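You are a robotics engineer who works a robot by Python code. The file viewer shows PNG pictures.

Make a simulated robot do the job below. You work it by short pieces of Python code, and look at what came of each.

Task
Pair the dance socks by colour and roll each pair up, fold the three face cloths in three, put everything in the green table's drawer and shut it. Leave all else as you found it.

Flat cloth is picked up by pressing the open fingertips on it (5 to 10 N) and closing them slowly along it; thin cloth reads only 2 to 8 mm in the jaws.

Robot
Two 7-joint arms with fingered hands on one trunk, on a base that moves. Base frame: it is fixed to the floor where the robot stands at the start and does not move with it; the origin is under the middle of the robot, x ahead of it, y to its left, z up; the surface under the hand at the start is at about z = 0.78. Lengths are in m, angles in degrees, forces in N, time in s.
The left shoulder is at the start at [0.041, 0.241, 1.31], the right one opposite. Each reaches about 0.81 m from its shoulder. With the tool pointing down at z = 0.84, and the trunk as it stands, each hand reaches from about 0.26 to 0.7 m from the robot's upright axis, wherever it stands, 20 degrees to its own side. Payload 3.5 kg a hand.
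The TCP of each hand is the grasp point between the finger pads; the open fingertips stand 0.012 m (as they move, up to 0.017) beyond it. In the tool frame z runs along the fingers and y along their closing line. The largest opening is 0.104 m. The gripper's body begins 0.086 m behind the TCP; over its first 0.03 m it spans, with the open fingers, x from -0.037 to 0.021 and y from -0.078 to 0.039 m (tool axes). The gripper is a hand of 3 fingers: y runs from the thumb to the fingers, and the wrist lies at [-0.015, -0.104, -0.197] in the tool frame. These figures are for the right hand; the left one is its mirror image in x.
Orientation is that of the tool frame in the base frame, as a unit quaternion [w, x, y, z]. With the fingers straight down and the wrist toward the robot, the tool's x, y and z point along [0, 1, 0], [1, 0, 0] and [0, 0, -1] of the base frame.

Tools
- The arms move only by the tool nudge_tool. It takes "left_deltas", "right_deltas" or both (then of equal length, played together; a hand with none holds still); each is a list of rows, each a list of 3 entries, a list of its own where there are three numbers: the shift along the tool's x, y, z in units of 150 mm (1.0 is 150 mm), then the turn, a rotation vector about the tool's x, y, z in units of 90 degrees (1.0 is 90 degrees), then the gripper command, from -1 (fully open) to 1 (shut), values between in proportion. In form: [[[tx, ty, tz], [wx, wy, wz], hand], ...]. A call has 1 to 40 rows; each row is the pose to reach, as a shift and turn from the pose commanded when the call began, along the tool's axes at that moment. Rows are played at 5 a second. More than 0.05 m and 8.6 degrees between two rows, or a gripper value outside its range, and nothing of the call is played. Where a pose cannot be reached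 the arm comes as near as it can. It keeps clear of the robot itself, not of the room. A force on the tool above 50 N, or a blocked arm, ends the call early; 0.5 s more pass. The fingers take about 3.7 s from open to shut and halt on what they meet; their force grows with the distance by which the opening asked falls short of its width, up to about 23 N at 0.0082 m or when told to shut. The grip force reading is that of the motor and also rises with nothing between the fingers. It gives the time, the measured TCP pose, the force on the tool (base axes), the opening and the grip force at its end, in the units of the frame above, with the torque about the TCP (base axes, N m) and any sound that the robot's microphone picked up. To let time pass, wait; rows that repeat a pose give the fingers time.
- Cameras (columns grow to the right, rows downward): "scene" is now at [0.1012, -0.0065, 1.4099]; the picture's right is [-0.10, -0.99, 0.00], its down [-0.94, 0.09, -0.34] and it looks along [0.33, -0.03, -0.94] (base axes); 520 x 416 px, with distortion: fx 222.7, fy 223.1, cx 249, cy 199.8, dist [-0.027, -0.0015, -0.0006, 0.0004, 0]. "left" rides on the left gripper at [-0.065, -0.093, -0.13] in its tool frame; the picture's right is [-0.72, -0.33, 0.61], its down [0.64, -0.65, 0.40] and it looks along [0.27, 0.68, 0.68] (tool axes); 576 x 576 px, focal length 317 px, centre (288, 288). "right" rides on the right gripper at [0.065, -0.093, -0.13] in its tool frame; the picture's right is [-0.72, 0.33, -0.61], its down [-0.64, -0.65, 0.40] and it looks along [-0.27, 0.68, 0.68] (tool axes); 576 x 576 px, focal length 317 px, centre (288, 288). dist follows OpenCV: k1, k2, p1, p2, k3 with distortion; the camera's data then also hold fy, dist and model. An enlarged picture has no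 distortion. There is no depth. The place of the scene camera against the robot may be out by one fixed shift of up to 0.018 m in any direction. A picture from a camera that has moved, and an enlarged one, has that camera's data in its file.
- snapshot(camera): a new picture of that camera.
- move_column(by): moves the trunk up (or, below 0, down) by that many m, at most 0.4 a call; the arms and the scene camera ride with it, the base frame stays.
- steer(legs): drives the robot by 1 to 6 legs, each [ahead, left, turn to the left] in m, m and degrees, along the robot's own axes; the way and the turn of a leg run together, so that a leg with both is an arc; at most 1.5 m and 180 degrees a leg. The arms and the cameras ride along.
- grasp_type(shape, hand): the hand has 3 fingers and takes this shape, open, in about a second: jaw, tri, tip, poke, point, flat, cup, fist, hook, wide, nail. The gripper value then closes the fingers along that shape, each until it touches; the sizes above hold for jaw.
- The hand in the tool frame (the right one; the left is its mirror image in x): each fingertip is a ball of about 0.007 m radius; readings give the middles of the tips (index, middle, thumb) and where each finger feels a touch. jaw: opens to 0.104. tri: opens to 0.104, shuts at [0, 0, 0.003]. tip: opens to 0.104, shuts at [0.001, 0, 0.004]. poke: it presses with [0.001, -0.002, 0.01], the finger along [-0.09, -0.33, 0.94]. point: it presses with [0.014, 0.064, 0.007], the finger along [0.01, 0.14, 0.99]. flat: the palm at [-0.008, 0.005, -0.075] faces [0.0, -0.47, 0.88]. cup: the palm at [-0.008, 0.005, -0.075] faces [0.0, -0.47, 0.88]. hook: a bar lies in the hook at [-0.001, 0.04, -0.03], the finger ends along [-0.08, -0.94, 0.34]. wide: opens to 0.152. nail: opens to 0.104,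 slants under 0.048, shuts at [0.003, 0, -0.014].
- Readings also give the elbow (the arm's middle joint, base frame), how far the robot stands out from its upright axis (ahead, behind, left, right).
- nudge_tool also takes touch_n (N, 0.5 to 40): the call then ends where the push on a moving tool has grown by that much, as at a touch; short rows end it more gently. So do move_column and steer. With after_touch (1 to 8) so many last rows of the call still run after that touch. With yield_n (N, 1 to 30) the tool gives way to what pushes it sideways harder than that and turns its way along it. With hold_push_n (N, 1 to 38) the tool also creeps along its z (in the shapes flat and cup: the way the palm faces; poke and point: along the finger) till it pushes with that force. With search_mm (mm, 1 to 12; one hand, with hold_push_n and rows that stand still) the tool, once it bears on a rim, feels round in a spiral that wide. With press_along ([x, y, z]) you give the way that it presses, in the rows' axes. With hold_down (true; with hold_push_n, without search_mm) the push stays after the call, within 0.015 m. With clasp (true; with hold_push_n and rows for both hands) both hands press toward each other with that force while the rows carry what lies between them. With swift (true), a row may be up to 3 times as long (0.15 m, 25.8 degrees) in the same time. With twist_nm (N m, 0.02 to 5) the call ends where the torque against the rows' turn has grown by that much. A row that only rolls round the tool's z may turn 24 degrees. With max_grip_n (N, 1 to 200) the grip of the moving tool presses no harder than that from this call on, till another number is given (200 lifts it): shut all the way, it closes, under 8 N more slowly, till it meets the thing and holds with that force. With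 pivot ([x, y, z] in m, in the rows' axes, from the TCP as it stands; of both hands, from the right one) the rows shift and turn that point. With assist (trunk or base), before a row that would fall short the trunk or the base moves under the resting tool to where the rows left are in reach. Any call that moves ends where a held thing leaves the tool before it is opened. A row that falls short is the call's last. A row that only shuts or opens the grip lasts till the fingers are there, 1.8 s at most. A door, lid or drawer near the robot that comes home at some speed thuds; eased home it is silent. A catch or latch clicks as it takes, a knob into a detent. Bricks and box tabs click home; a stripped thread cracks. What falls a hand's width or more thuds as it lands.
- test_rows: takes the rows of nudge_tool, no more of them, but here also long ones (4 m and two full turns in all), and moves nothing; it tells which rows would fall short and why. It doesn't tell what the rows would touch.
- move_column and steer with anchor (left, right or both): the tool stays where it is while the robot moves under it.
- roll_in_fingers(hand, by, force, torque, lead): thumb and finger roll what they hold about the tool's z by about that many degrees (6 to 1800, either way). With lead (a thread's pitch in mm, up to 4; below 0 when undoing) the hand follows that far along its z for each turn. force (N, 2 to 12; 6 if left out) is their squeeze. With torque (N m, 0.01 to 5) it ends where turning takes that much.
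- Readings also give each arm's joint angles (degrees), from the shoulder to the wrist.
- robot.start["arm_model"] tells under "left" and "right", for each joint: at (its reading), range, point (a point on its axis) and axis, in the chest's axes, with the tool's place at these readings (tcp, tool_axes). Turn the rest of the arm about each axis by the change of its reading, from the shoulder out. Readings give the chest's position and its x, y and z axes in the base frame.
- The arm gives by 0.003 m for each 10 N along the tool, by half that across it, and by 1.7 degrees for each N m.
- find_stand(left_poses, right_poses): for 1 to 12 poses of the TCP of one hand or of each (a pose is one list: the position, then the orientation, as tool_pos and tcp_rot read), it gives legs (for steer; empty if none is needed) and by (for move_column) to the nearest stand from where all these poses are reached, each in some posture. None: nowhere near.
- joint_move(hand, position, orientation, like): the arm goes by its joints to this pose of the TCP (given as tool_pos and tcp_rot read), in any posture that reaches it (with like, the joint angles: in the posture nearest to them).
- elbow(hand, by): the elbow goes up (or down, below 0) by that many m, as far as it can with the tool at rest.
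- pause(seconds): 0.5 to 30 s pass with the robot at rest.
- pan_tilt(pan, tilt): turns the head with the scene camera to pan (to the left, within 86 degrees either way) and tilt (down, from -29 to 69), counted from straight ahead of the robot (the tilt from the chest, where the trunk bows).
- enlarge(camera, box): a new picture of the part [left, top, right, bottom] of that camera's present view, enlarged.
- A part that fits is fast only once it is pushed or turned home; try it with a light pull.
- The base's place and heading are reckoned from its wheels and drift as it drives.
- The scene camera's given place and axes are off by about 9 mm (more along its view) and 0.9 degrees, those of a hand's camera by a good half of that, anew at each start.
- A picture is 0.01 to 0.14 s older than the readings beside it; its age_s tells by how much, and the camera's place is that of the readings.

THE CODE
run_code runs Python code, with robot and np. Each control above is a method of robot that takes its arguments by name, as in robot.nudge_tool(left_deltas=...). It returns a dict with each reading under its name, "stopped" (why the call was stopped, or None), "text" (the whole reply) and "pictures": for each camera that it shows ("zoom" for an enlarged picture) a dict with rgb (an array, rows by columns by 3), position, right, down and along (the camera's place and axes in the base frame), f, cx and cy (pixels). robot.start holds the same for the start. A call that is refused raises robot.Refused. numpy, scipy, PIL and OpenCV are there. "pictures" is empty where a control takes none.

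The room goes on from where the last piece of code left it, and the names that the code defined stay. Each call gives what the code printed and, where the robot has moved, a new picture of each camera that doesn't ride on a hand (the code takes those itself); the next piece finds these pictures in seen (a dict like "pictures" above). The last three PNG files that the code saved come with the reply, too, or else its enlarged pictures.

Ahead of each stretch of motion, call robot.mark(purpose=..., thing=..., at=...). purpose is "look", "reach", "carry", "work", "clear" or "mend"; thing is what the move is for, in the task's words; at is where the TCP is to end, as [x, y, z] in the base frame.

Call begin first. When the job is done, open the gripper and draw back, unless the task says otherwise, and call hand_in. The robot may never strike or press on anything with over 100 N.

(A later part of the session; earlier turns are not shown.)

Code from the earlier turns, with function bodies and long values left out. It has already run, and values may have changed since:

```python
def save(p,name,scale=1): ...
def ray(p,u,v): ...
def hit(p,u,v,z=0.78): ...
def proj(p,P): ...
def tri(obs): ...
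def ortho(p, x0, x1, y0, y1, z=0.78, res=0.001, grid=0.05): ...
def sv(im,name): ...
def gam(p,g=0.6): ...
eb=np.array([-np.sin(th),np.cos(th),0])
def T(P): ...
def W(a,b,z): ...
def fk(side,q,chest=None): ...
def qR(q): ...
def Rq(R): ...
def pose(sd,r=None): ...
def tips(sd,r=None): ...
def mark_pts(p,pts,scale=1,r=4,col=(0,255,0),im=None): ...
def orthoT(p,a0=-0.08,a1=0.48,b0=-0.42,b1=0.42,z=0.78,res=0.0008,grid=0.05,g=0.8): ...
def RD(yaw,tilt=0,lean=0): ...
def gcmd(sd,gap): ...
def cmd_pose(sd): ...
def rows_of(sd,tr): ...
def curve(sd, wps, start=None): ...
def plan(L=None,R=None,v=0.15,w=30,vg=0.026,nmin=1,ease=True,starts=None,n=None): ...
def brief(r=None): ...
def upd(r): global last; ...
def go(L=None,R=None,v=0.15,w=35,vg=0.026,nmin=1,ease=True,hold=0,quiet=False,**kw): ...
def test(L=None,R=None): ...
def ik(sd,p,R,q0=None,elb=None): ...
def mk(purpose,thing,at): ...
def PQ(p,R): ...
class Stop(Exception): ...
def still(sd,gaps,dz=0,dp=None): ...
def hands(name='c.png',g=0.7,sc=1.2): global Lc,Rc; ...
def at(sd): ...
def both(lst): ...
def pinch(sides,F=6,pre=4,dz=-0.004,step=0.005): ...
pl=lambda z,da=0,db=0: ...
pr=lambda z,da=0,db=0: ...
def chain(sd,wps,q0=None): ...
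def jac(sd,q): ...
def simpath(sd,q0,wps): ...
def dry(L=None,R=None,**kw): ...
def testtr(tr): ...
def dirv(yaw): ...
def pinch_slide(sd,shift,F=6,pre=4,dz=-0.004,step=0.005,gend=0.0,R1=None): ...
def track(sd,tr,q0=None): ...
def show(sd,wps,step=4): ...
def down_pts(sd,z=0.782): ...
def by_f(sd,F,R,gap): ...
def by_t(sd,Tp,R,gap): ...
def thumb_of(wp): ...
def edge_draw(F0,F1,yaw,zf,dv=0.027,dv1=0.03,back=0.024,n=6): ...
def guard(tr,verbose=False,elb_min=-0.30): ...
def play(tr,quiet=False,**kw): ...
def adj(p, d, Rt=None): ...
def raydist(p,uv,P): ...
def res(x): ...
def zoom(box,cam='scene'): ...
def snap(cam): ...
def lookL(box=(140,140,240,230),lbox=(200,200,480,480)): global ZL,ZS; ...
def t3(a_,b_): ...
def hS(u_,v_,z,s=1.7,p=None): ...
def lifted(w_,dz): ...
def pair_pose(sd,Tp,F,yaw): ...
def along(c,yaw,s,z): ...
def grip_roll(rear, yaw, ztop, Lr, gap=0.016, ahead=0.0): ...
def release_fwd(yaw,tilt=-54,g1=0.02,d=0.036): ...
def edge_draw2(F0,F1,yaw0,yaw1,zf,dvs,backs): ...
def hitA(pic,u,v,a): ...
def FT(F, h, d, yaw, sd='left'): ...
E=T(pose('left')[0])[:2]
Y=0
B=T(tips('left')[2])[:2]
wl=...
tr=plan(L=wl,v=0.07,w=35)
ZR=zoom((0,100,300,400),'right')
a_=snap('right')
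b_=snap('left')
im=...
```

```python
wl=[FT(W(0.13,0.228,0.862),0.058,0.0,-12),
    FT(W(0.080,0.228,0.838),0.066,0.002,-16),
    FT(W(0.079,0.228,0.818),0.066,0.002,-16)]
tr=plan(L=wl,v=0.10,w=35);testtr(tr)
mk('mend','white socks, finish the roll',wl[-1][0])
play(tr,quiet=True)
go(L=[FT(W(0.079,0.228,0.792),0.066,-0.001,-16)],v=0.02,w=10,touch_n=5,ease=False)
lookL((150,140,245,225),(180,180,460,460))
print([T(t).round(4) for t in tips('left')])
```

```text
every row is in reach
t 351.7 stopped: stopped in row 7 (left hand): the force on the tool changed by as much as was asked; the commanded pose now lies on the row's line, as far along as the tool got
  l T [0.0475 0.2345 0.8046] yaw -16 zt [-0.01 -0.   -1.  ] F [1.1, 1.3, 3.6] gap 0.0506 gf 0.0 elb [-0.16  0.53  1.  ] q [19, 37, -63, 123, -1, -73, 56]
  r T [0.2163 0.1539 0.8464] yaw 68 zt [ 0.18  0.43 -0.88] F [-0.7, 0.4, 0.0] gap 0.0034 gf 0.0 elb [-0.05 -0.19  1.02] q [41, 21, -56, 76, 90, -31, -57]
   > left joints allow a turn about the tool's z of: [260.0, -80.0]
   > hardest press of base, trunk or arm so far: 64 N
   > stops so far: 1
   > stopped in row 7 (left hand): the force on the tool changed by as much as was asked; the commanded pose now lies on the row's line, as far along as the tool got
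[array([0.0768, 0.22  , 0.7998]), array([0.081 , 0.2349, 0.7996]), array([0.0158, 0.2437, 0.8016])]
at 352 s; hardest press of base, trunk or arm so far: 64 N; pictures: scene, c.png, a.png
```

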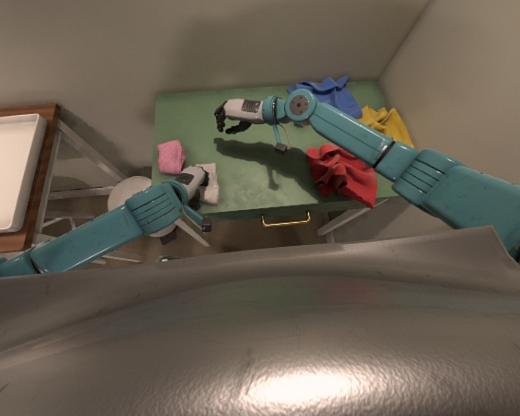

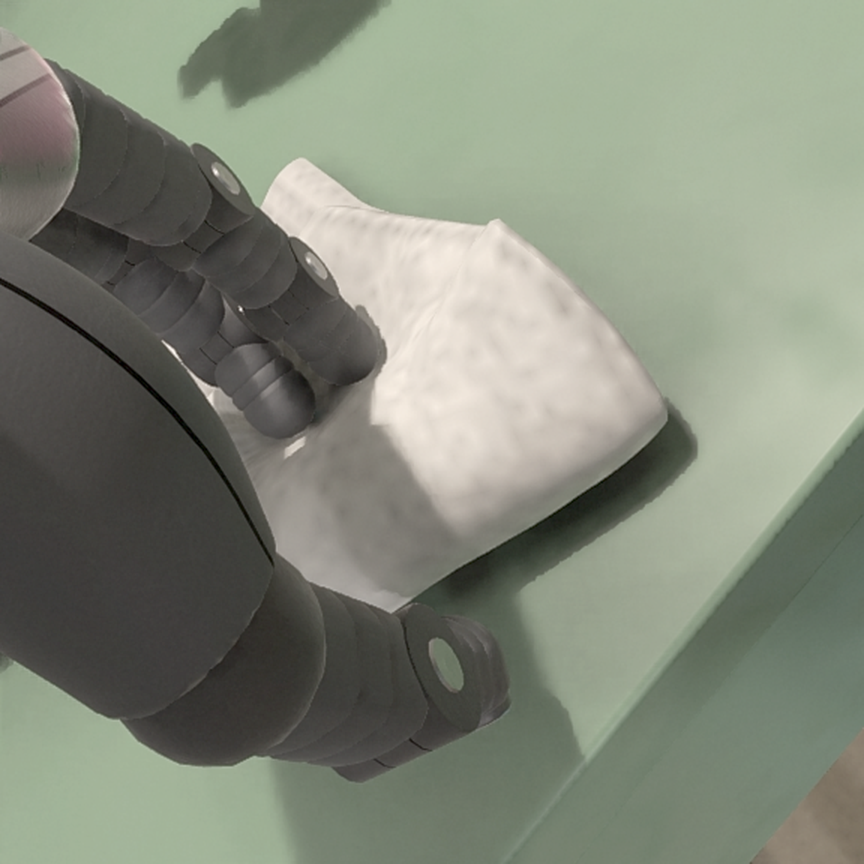

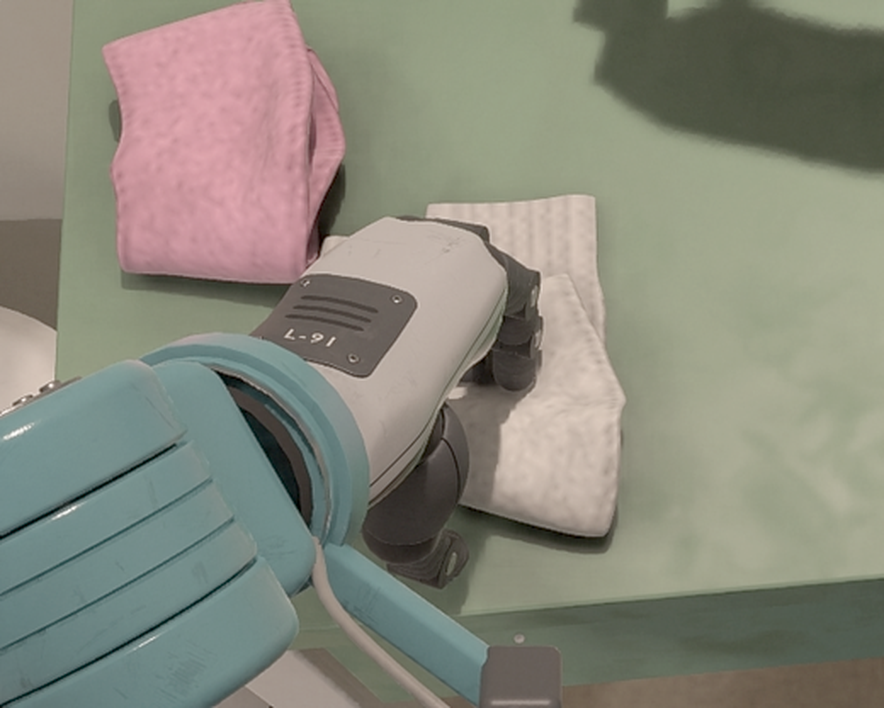

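```python
zf=0.7984
wl=[FT(W(0.074,0.228,zf),0.066,0.0,-16),FT(W(0.050,0.228,zf),0.067,0.012,-16),FT(W(0.036,0.228,zf),0.061,0.036,-16)]
mk('work','white socks, roll up',wl[-1][0])
go(L=wl,v=0.06)
lookL((150,150,245,235),(180,180,460,460))
print([T(t).round(4) for t in tips('left')])
```

```text
t 353.6 stopped: None
  l T [0.0055 0.2361 0.7852] yaw -16 zt [ 0.49 -0.13 -0.86] F [1.6, 1.8, 3.3] gap 0.0554 gf 0.1 elb [-0.27  0.55  1.  ] q [-3, 40, -67, 115, -67, -52, 92]
  r T [0.2165 0.1538 0.8464] yaw 68 zt [ 0.18  0.44 -0.88] F [-0.4, 0.4, -0.4] gap 0.0034 gf 0.1 elb [-0.05 -0.19  1.02] q [41, 21, -56, 76, 90, -31, -58]
   > left joints allow a turn about the tool's z of: [290.0, -70.0]
   > hardest press of base, trunk or arm so far: 64 N
   > stops so far: 1
[array([0.0353, 0.222 , 0.799 ]), array([0.0401, 0.2371, 0.7999]), array([-0.0211,  0.2439,  0.7657])]
at 354 s; hardest press of base, trunk or arm so far: 64 N; pictures: scene, c.png, a.png
```

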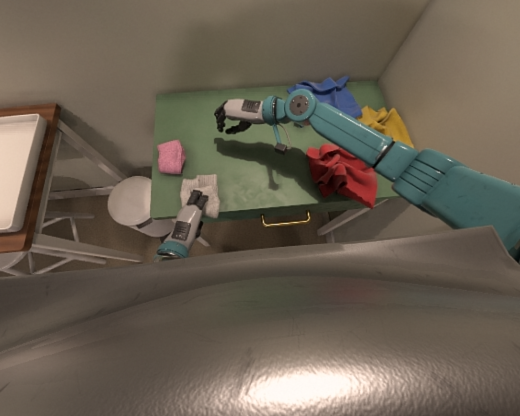

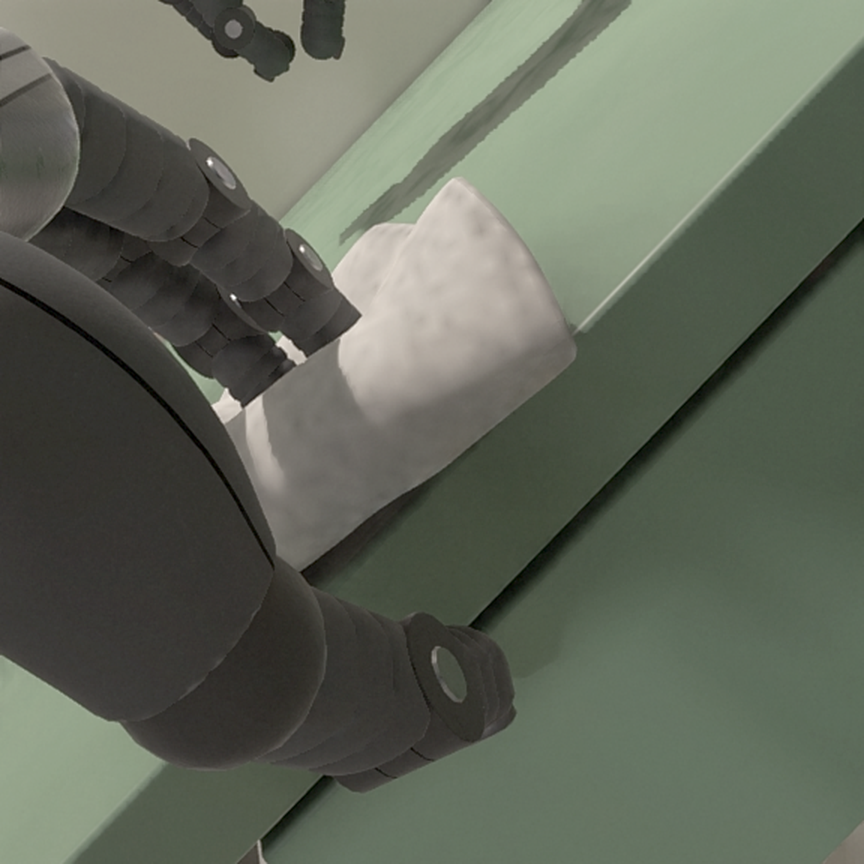

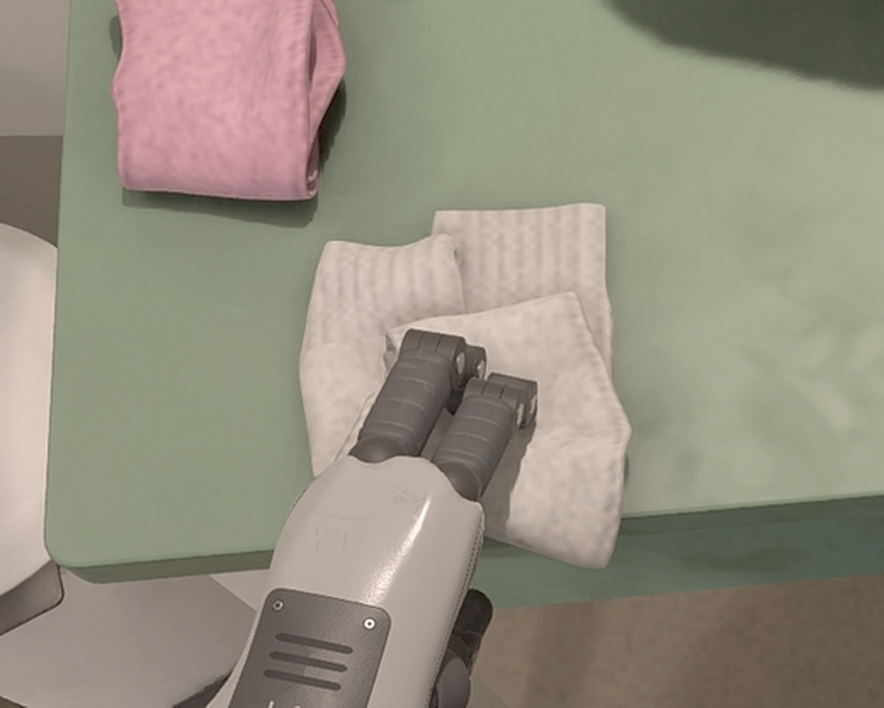

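```python
wl=[FT(W(0.024,0.228,zf),0.046,0.044,-16),
    FT(W(0.011,0.228,zf),0.030,0.036,-16),
    by_f('left',W(0.004,0.228,zf),RD(-16,48),0.021)]
p,R,g=by_f('left',W(0.0,0.229,zf+0.002),RD(-16,48),0.015);wl.append((p,R,0.0))
tr=plan(L=wl,v=0.06);print(len(tr['left']));testtr(tr)
tr['left']+=[tr['left'][-1]]*2
mk('work','white socks, roll up',wl[-1][0])
play(tr)
lookL((150,150,245,235),(180,180,460,460))
print([T(t).round(4) for t in tips('left')])
```

```text
13
every row is in reach
t 357.1 stopped: None
  l T [-0.0139  0.2306  0.7919] yaw -16 zt [ 0.71 -0.21 -0.67] F [1.6, 1.1, 2.3] gap 0.0139 gf 13.9 elb [-0.28  0.53  1.  ] q [-6, 37, -71, 102, -100, -60, 118]
  r T [0.2164 0.1537 0.8465] yaw 68 zt [ 0.18  0.43 -0.88] F [0.0, 0.5, -0.4] gap 0.0034 gf 0.0 elb [-0.05 -0.19  1.02] q [41, 21, -56, 76, 90, -31, -58]
   > left_mean force: [1.56, 1.04, 1.83]
   > right_mean force: [-0.23, 0.63, -0.2]
   > left joints allow a turn about the tool's z of: [70.0, -40.0]
   > hardest press of base, trunk or arm so far: 64 N
   > stops so far: 1
[array([-0.0053,  0.2212,  0.7979]), array([4.000e-04, 2.387e-01, 8.008e-01]), array([-0.02  ,  0.2316,  0.7842])]
at 357 s; hardest press of base, trunk or arm so far: 64 N; pictures: scene, c.png, a.png
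```

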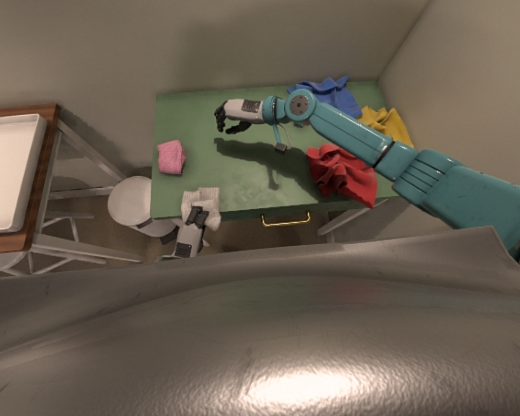

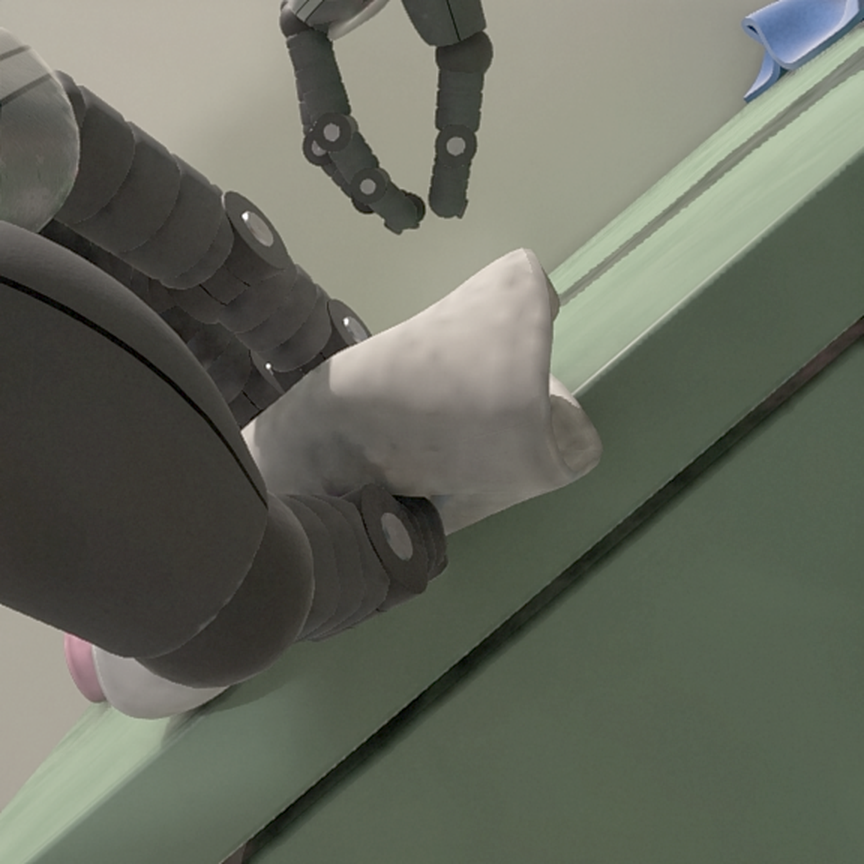

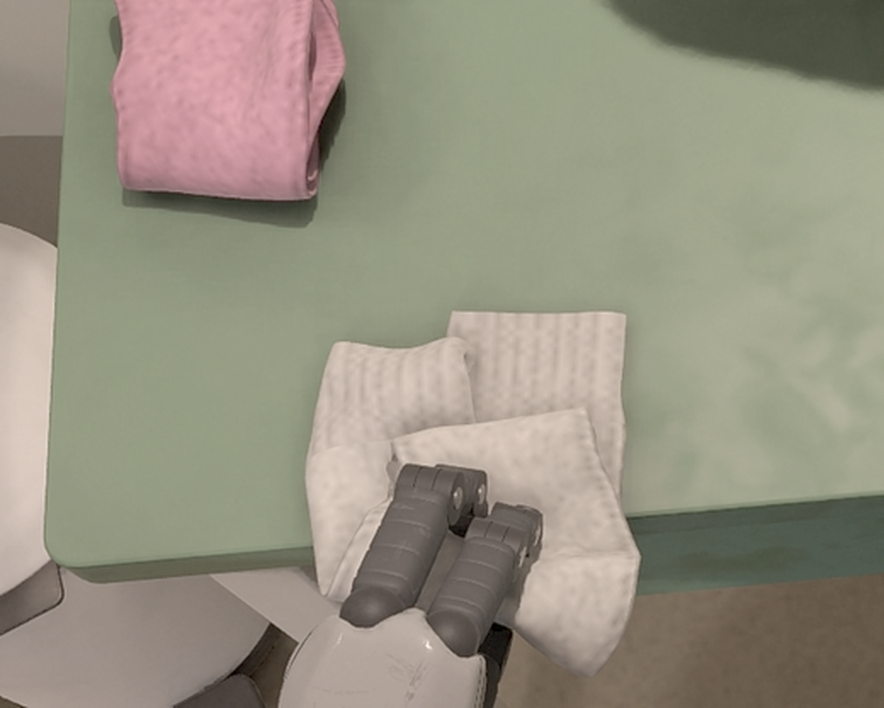

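```python
Y=0;E=T(pose('left')[0])[:2]
wl=[(along(E,Y,0.005,0.807),RD(-14,30),0.0),(along(E,Y,0.022,0.821),RD(-11,8),0.0),(along(E,Y,0.055,0.828),RD(-8,-20),0.0),(along(E,Y,0.088,0.823),RD(-6,-42),0.0)]
tr=plan(L=wl,v=0.07,w=36);testtr(tr)
mk('work','white socks, roll up',wl[-1][0])
play(tr)
lookL((150,150,245,235),(180,180,460,460))
print([T(t).round(4) for t in tips('left')])
```

```text
every row is in reach
t 360.3 stopped: None
  l T [0.0739 0.2307 0.8227] yaw -6 zt [-0.67  0.07 -0.74] F [0.8, -0.2, 1.9] gap 0.0086 gf 14.2 elb [-0.08  0.42  1.  ] q [33, 12, -42, 92, 31, -108, 38]
  r T [0.2165 0.1538 0.8465] yaw 68 zt [ 0.18  0.43 -0.88] F [-0.3, 0.6, -0.2] gap 0.0034 gf 0.2 elb [-0.05 -0.19  1.02] q [41, 21, -56, 76, 90, -31, -57]
   > left joints allow a turn about the tool's z of: [100.0, -80.0]
   > hardest press of base, trunk or arm so far: 64 N
   > stops so far: 1
[array([0.077 , 0.2247, 0.8139]), array([0.0809, 0.241 , 0.8139]), array([0.0643, 0.2322, 0.8288])]
at 360 s; hardest press of base, trunk or arm so far: 64 N; pictures: scene, c.png, a.png
```

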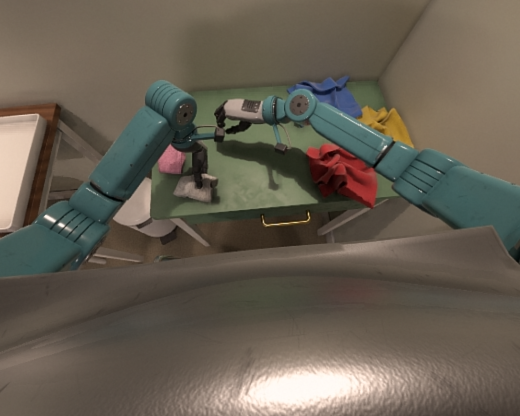

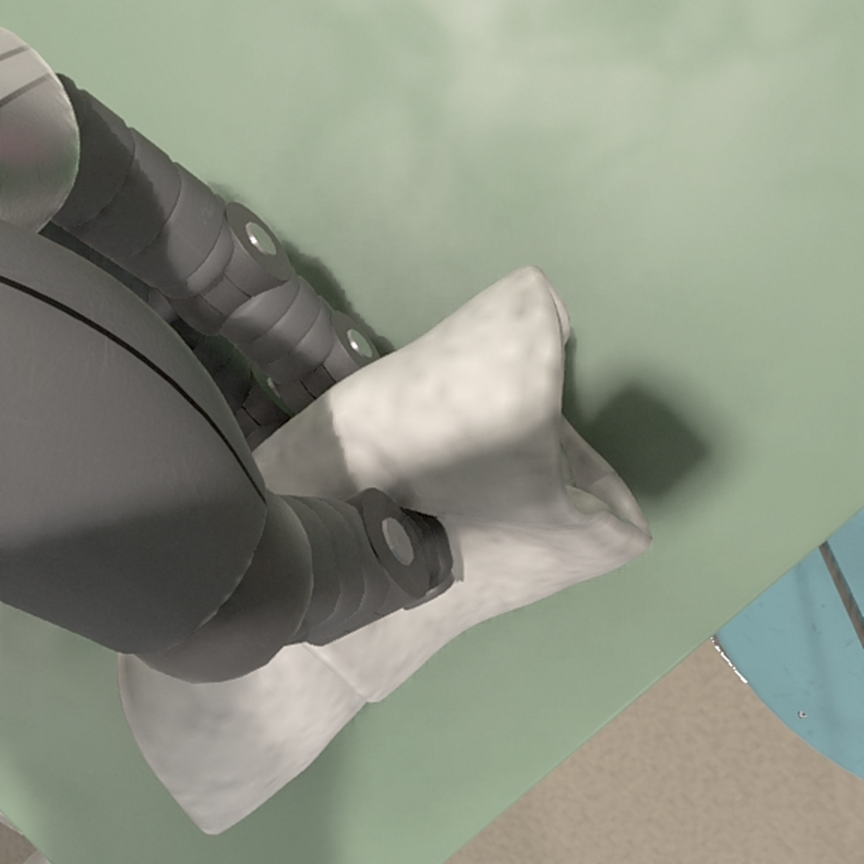

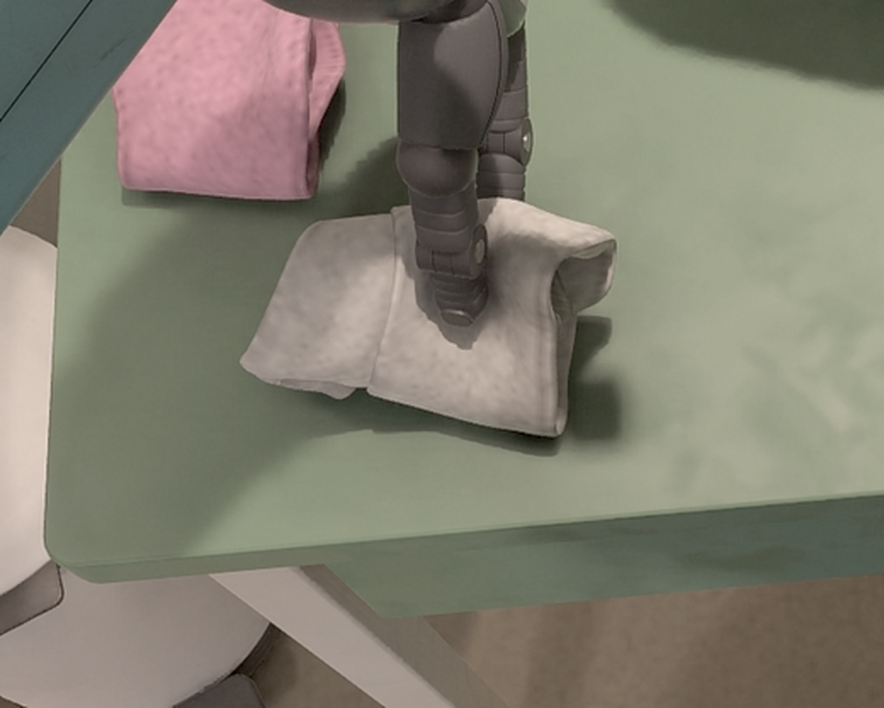

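```python
Y=-4;B=T(tips('left')[2])[:2]
wl=[by_t('left',along(B,Y,0.006,0.825),RD(-6,-24),0.023),
    by_t('left',along(B,Y,0.013,0.817),RD(-6,-4),0.040),
    by_t('left',along(B,Y,0.018,0.806),RD(-6,14),0.048)]
for p,R,g in wl: print(T(p+R@np.array([0.002,g/2+0.0073,0.0037])).round(3))
tr=plan(L=wl,v=0.06,w=35);testtr(tr)
mk('work','white socks, roll up',wl[-1][0])
play(tr,quiet=True)
lookL((150,150,245,235),(220,220,520,520));import shutil;shutil.copy('c.png','b.png')
mk('clear','white socks',W(0.11,0.23,0.875))
go(L=[by_t('left',along(B,Y,0.018,0.83),RD(-6,12),0.046),by_t('left',along(B,Y,0.035,0.875),RD(-10,5),0.036)],v=0.06)
lookL((150,150,245,235),(220,220,560,560))
```

```text
[0.105 0.23  0.809]
[0.132 0.227 0.812]
[0.144 0.226 0.82 ]
every row is in reach
t 366.0 stopped: None
  l T [0.1241 0.2253 0.8801] yaw -10 zt [ 0.09 -0.01 -1.  ] F [0.1, 0.4, 0.3] gap 0.0374 gf 0.0 elb [-0.14  0.49  0.99] q [22, 26, -49, 124, 1, -83, 46]
  r T [0.2165 0.1538 0.8464] yaw 68 zt [ 0.18  0.43 -0.88] F [-0.1, 0.8, 0.1] gap 0.0034 gf 0.1 elb [-0.05 -0.19  1.02] q [41, 21, -56, 76, 90, -31, -57]
   > left joints allow a turn about the tool's z of: [240.0, -60.0]
   > hardest press of base, trunk or arm so far: 64 N
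   > stops so far: 1
at 366 s; hardest press of base, trunk or arm so far: 64 N; pictures: scene, b.png, c.png, a.png
```

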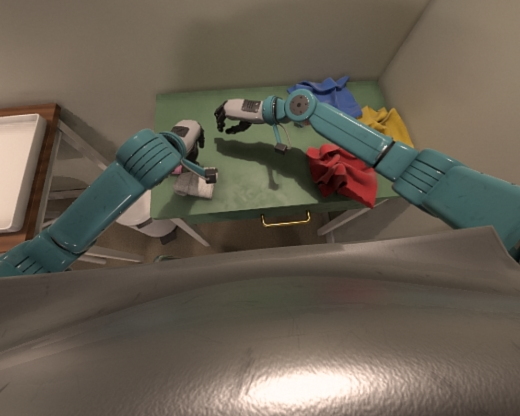

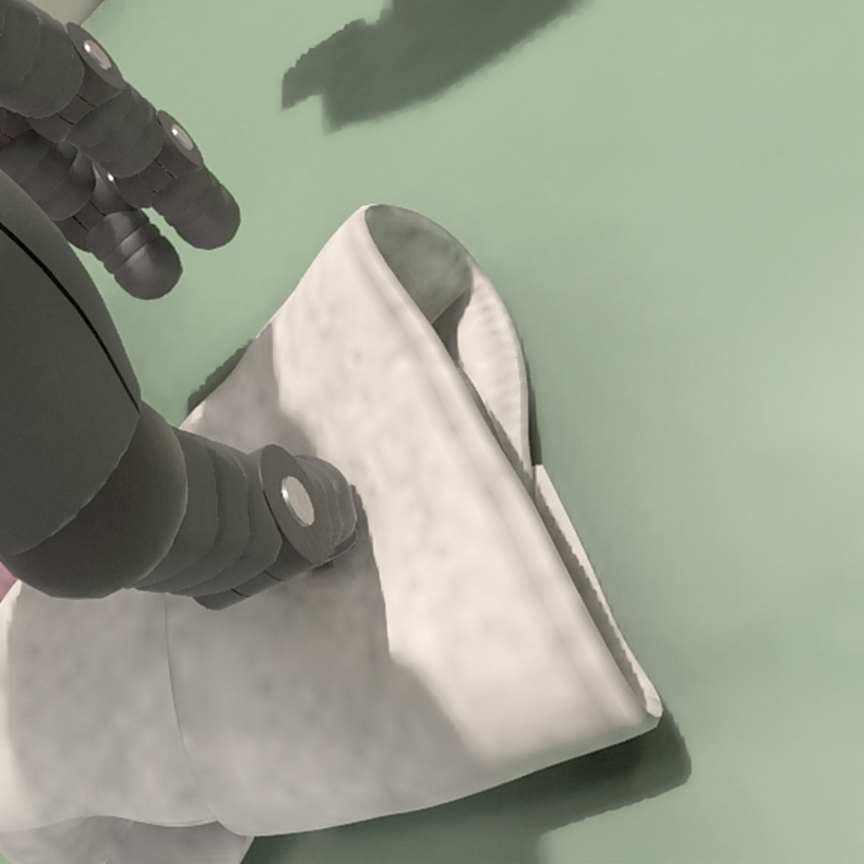

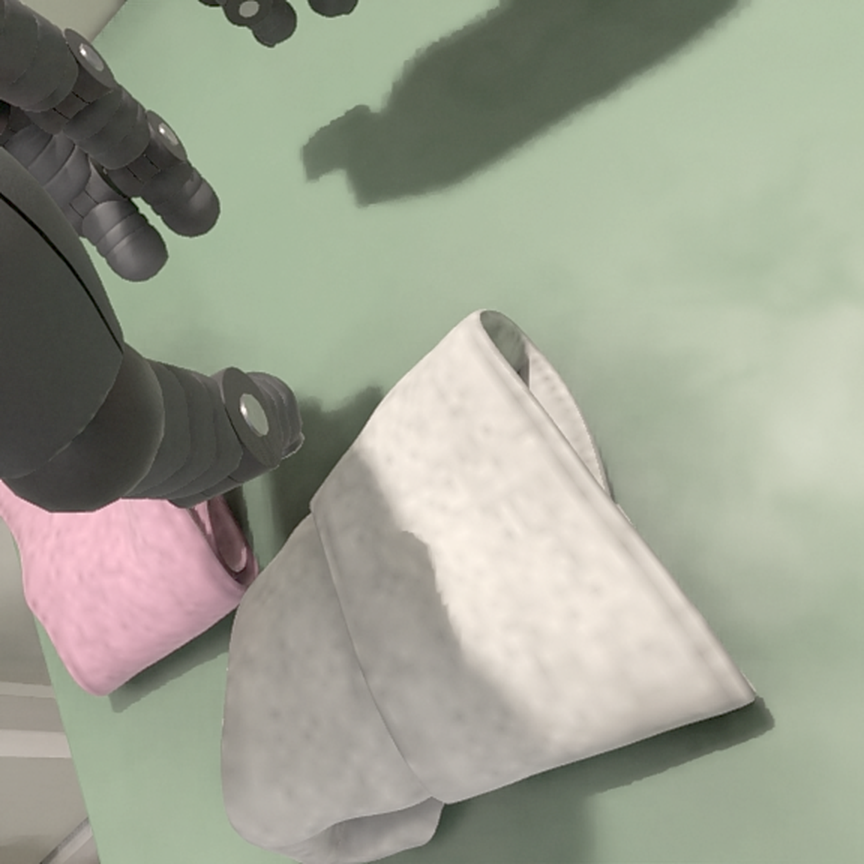

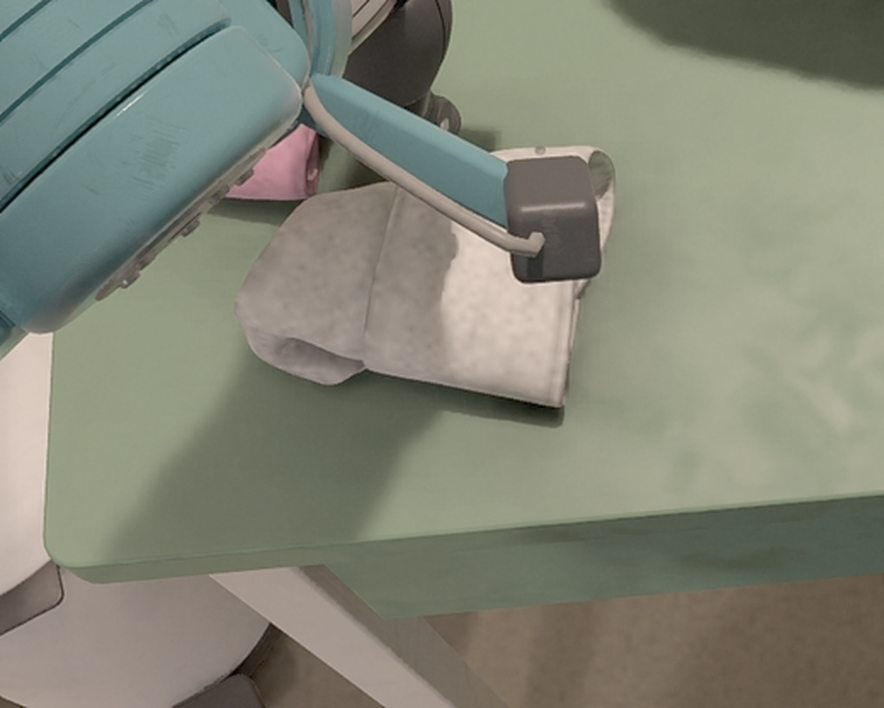

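```python
ZR=zoom((80,165,230,315),'right');save(gam(ZR,0.5),'b.png',1.7)
ZR2=zoom((0,110,140,250),'right');save(gam(ZR2,0.6),'c.png',1.3)
```

```text
at 366 s; hardest press of base, trunk or arm so far: 64 N; pictures: b.png, c.png
```

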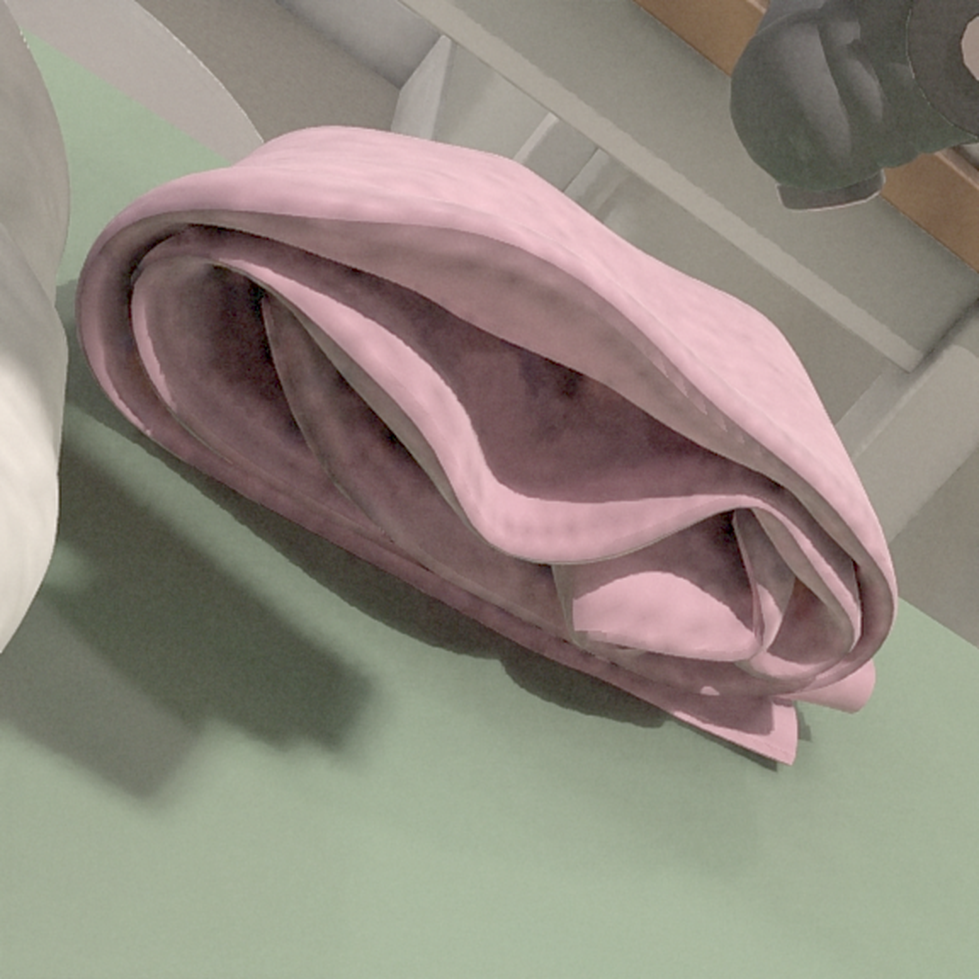

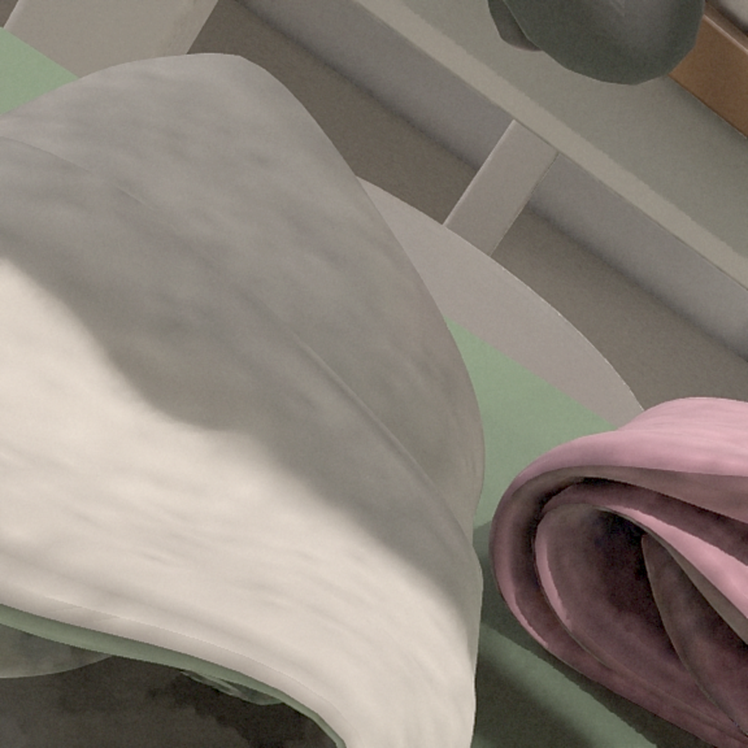

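```python
for px in [(897,600),(793,760),(872,700),(78,320),(530,235),(540,560),(660,575)]:
    o,d=np.array(ZR['position']),None
    P=hit(ZR,px[0]/1.7,px[1]/1.7,0.783)
    d=(P-o)/np.linalg.norm(P-o)
    s=(0.298-T(o)[1])/(d@eb);print(px,T(o+s*d).round(3))
# reach tests for the carry
wl=[(W(0.205,0.325,0.85),RD(4,-8),0.05),(W(0.205,0.325,0.805),RD(4,-12),0.05),(W(0.19,0.32,0.90),RD(0,0),0.0),(W(0.22,0.25,1.0),RD(-8,10),0.0),(W(0.24,0.12,1.0),RD(-12,15),0.0),(W(0.15,0.11,0.88),RD(-18,18),0.0),(W(0.05,0.14,0.805),RD(-28,22),0.0)]
wr=[(W(0.21,0.08,0.87),RD(55,18),0.004),(W(0.2,0.0,0.88),RD(40,10),0.004)]
tr=dry(wl,None,v=0.2,vg=1);testtr(tr)
tr=dry(None,wr,v=0.15)
```

```text
(897, 600) [0.217 0.298 0.811]
(793, 760) [0.222 0.298 0.781]
(872, 700) [0.225 0.298 0.795]
(78, 320) [0.12  0.298 0.785]
(530, 235) [0.151 0.298 0.825]
(540, 560) [0.177 0.298 0.788]
(660, 575) [0.19  0.298 0.795]
left n 25 elbow b 0.39..0.52 zmin 0.97 wrist amax 0.14 bmin 0.17 zmin 0.95 cam zmin 0.891 err 0.000 qmin [ 14   7 -70  92 -32 -91  40] qmax [ 48  32 -37 121  19 -52  62]
every row is in reach
right n 7 elbow b -0.29..-0.21 zmin 1.03 wrist amax 0.16 bmin -0.10 zmin 0.98 cam zmin 0.926 err 0.000 qmin [ 34  24 -59  80  41 -49 -48] qmax [ 42  41 -48 107  84 -29  10]
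at 366 s; hardest press of base, trunk or arm so far: 64 N; pictures: scene
```

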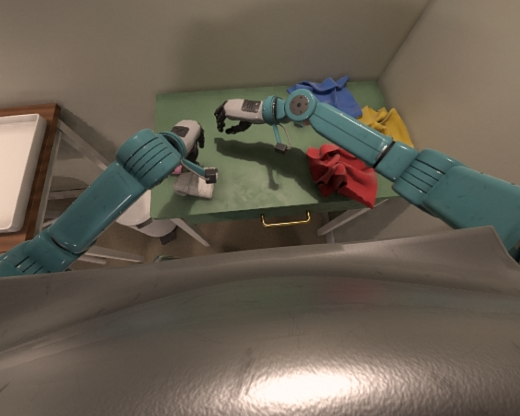

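```python
Yp=8
pre=pair_pose('left',W(0.186,0.322,0.833),W(0.246,0.330,0.815),Yp)
wl=[(W(0.19,0.30,0.875),RD(0,-6),0.045),lifted(pre,0.012),pair_pose('left',W(0.188,0.322,0.822),W(0.244,0.330,0.802),Yp)]
wr=[(W(0.225,0.09,0.862),RD(60,24),0.004),(W(0.235,0.04,0.865),RD(54,22),0.004),(W(0.24,0.01,0.865),RD(50,20),0.004)]
tr=dry(wl,wr,v=0.12);testtr(tr)
mk('reach','pink socks, to wind them tighter',wl[-1][0])
play(tr)
lookL((140,120,230,205),(180,180,460,460))
print([T(t).round(4) for t in tips('left')])
```

```text
left n 9 elbow b 0.47..0.49 zmin 0.99 wrist amax 0.18 bmin 0.27 zmin 1.04 cam zmin 0.968 err 0.000 qmin [ 23  21 -47  83   3 -87  39] qmax [ 38  28 -37 122  24 -83  46]
right n 9 elbow b -0.28..-0.20 zmin 1.02 wrist amax 0.16 bmin -0.13 zmin 0.98 cam zmin 0.921 err 0.000 qmin [ 39  22 -58  78  68 -30 -54] qmax [ 41  40 -53  91  88 -29 -22]
every row is in reach
t 368.2 stopped: None
  l T [0.2171 0.3258 0.8142] yaw 8 zt [-0.33 -0.05 -0.94] F [0.8, -0.3, 1.4] gap 0.0451 gf 0.1 elb [-0.07  0.46  1.02] q [38, 21, -36, 82, 23, -84, 38]
  r T [0.2396 0.01   0.8649] yaw 50 zt [ 0.22  0.26 -0.94] F [-0.3, 0.1, -0.7] gap 0.0032 gf 0.1 elb [-0.08 -0.28  1.05] q [39, 40, -52, 91, 68, -31, -22]
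   > left joints allow a turn about the tool's z of: [80.0, -80.0]
   > right joints allow a turn about the tool's z of: [110.0, -150.0]
   > hardest press of base, trunk or arm so far: 64 N
   > stops so far: 1
[array([0.2439, 0.3241, 0.8008]), array([0.2419, 0.3407, 0.8004]), array([0.1879, 0.3219, 0.8208])]
at 368 s; hardest press of base, trunk or arm so far: 64 N; pictures: scene, c.png, a.png
```

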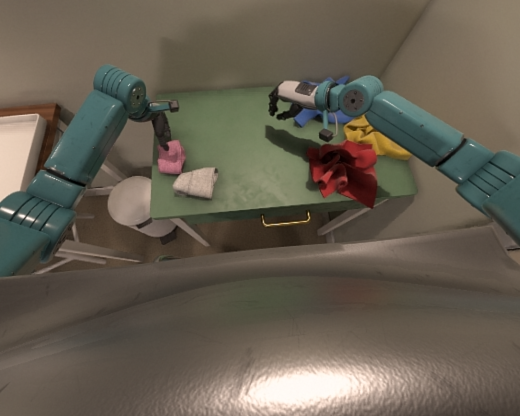

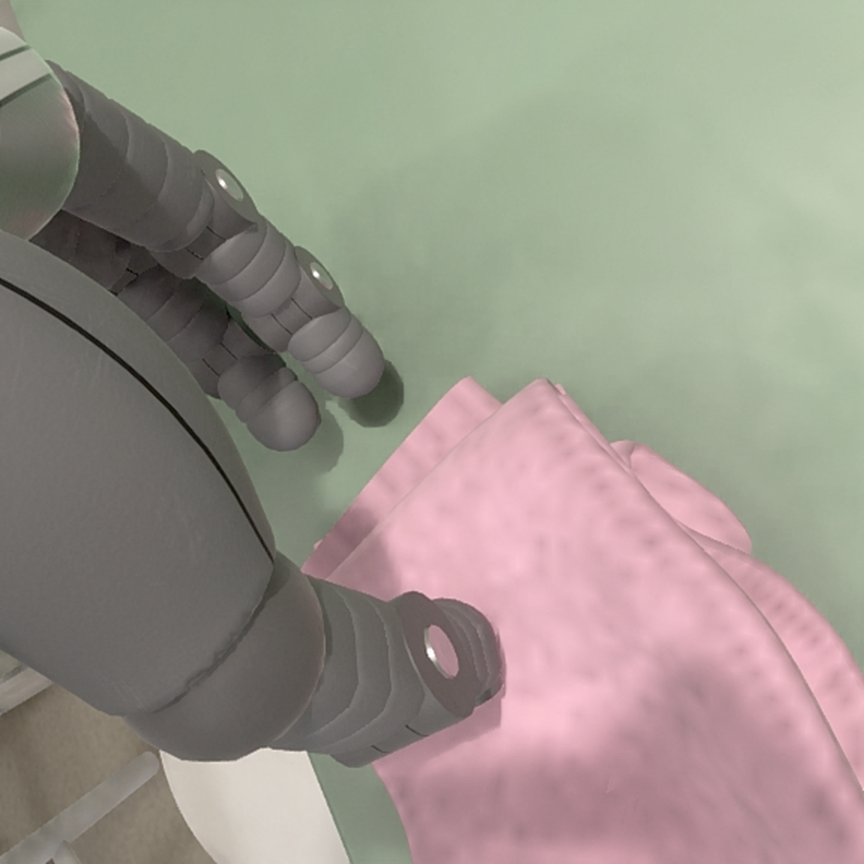

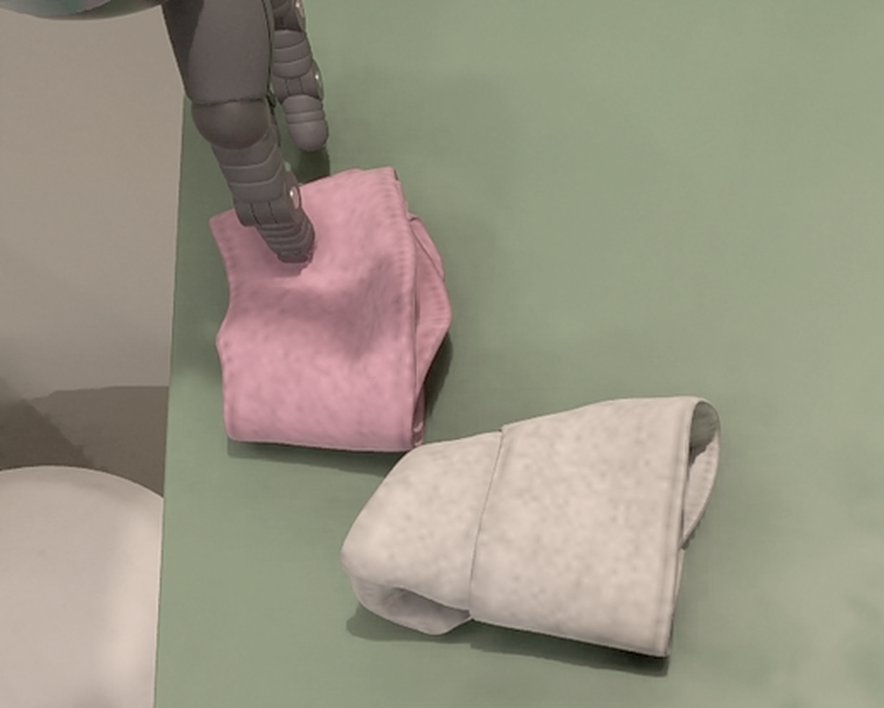

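```python
m=pair_pose('left',W(0.187,0.322,0.816),W(0.221,0.327,0.801),Yp)
e=by_t('left',W(0.190,0.322,0.818),RD(Yp,-36),0.006)
mk('reach','pink socks, to wind them tighter',e[0])
go(L=[m,(e[0],e[1],0.0)],v=0.05,hold=2)
mk('carry','pink socks, to wind them tighter',W(0.18,0.32,0.87))
go(L=[(W(0.192,0.322,0.84),RD(6,-24),0.0),(W(0.175,0.32,0.875),RD(4,-5),0.0)],v=0.1)
lookL((135,110,235,205),(200,200,560,560))
ZR=zoom((80,140,280,340),'right');save(gam(ZR,0.6),'b.png',1.3)
```

```text
t 371.3 stopped: None
  l T [0.2006 0.3236 0.8139] yaw 8 zt [-0.58 -0.08 -0.81] F [2.1, -0.6, 1.7] gap 0.0 gf 13.9 elb [-0.03  0.44  1.04] q [45, 16, -35, 67, 32, -94, 31]
  r T [0.2398 0.01   0.8647] yaw 50 zt [ 0.22  0.26 -0.94] F [-0.4, 0.4, -0.6] gap 0.0032 gf 0.0 elb [-0.08 -0.28  1.05] q [39, 40, -52, 91, 68, -31, -22]
   > left_mean force: [2.09, -0.62, 1.71]
   > right_mean force: [-0.27, 0.37, -0.63]
   > left joints allow a turn about the tool's z of: [60.0, -60.0]
   > hardest press of base, trunk or arm so far: 64 N
   > stops so far: 1
t 372.9 stopped: None
  l T [0.1757 0.3198 0.8751] yaw 4 zt [-0.09 -0.01 -1.  ] F [1.0, 0.3, 0.7] gap 0.0 gf 14.3 elb [-0.12  0.51  1.01] q [28, 30, -37, 112, 16, -87, 46]
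  r T [0.2399 0.0099 0.865 ] yaw 50 zt [ 0.22  0.26 -0.94] F [-0.1, 0.1, -1.1] gap 0.0032 gf 0.1 elb [-0.08 -0.28  1.05] q [39, 40, -52, 91, 68, -31, -22]
   > left joints allow a turn about the tool's z of: [210.0, -70.0]
   > hardest press of base, trunk or arm so far: 64 N
   > stops so far: 1
at 374 s; hardest press of base, trunk or arm so far: 64 N; pictures: scene, c.png, a.png, b.png
```

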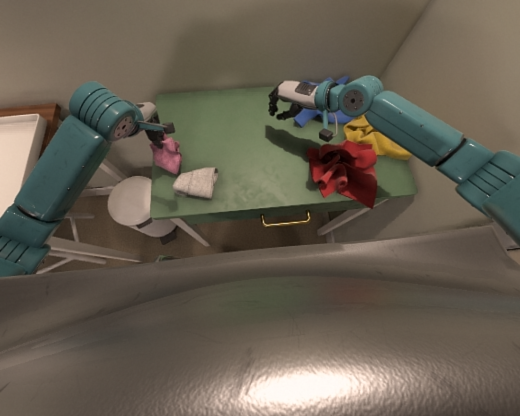

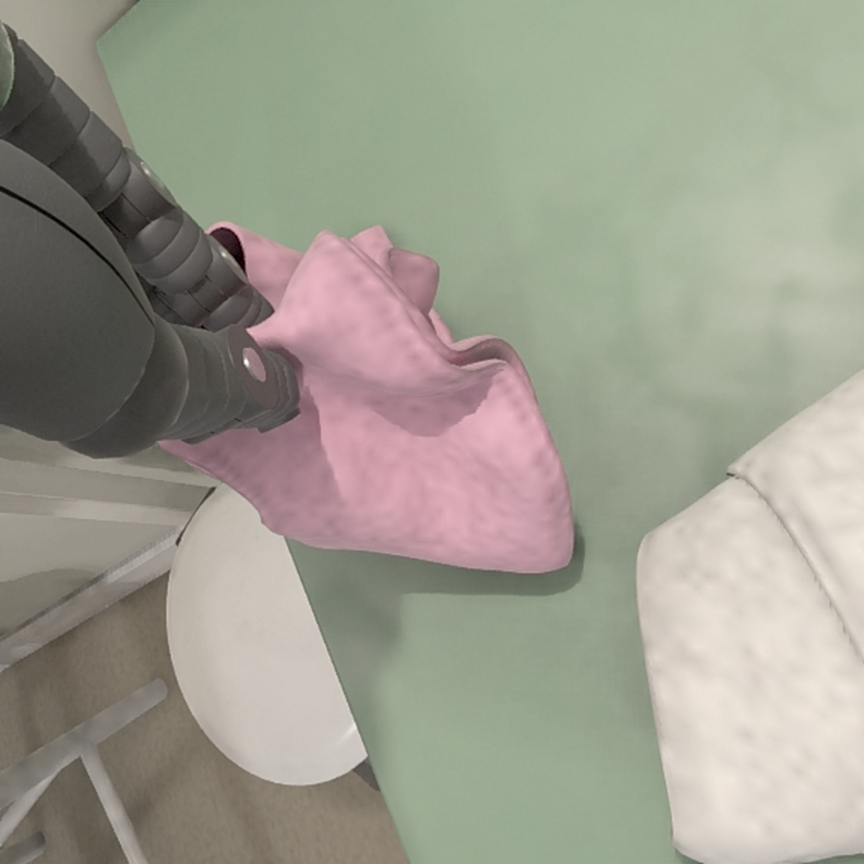

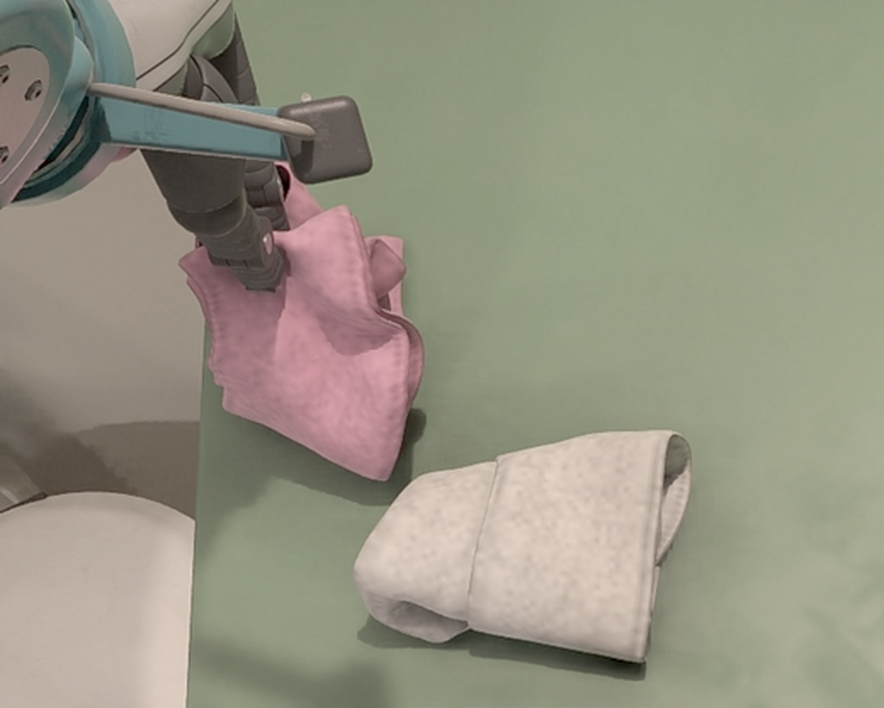

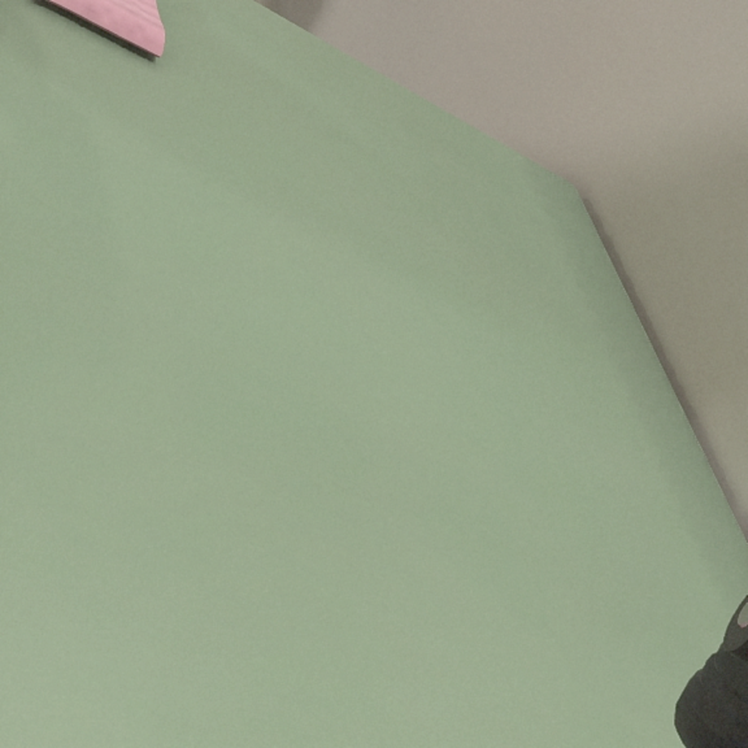

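```python
ZR=zoom((20,0,220,200),'right');save(gam(ZR,0.55),'b.png',1.6)
print([T(t).round(4) for t in tips('left')])
```

```text
[array([0.1796, 0.318 , 0.8702]), array([0.1779, 0.3308, 0.869 ]), array([0.163 , 0.3199, 0.8721])]
at 374 s; hardest press of base, trunk or arm so far: 64 N; pictures: b.png
```

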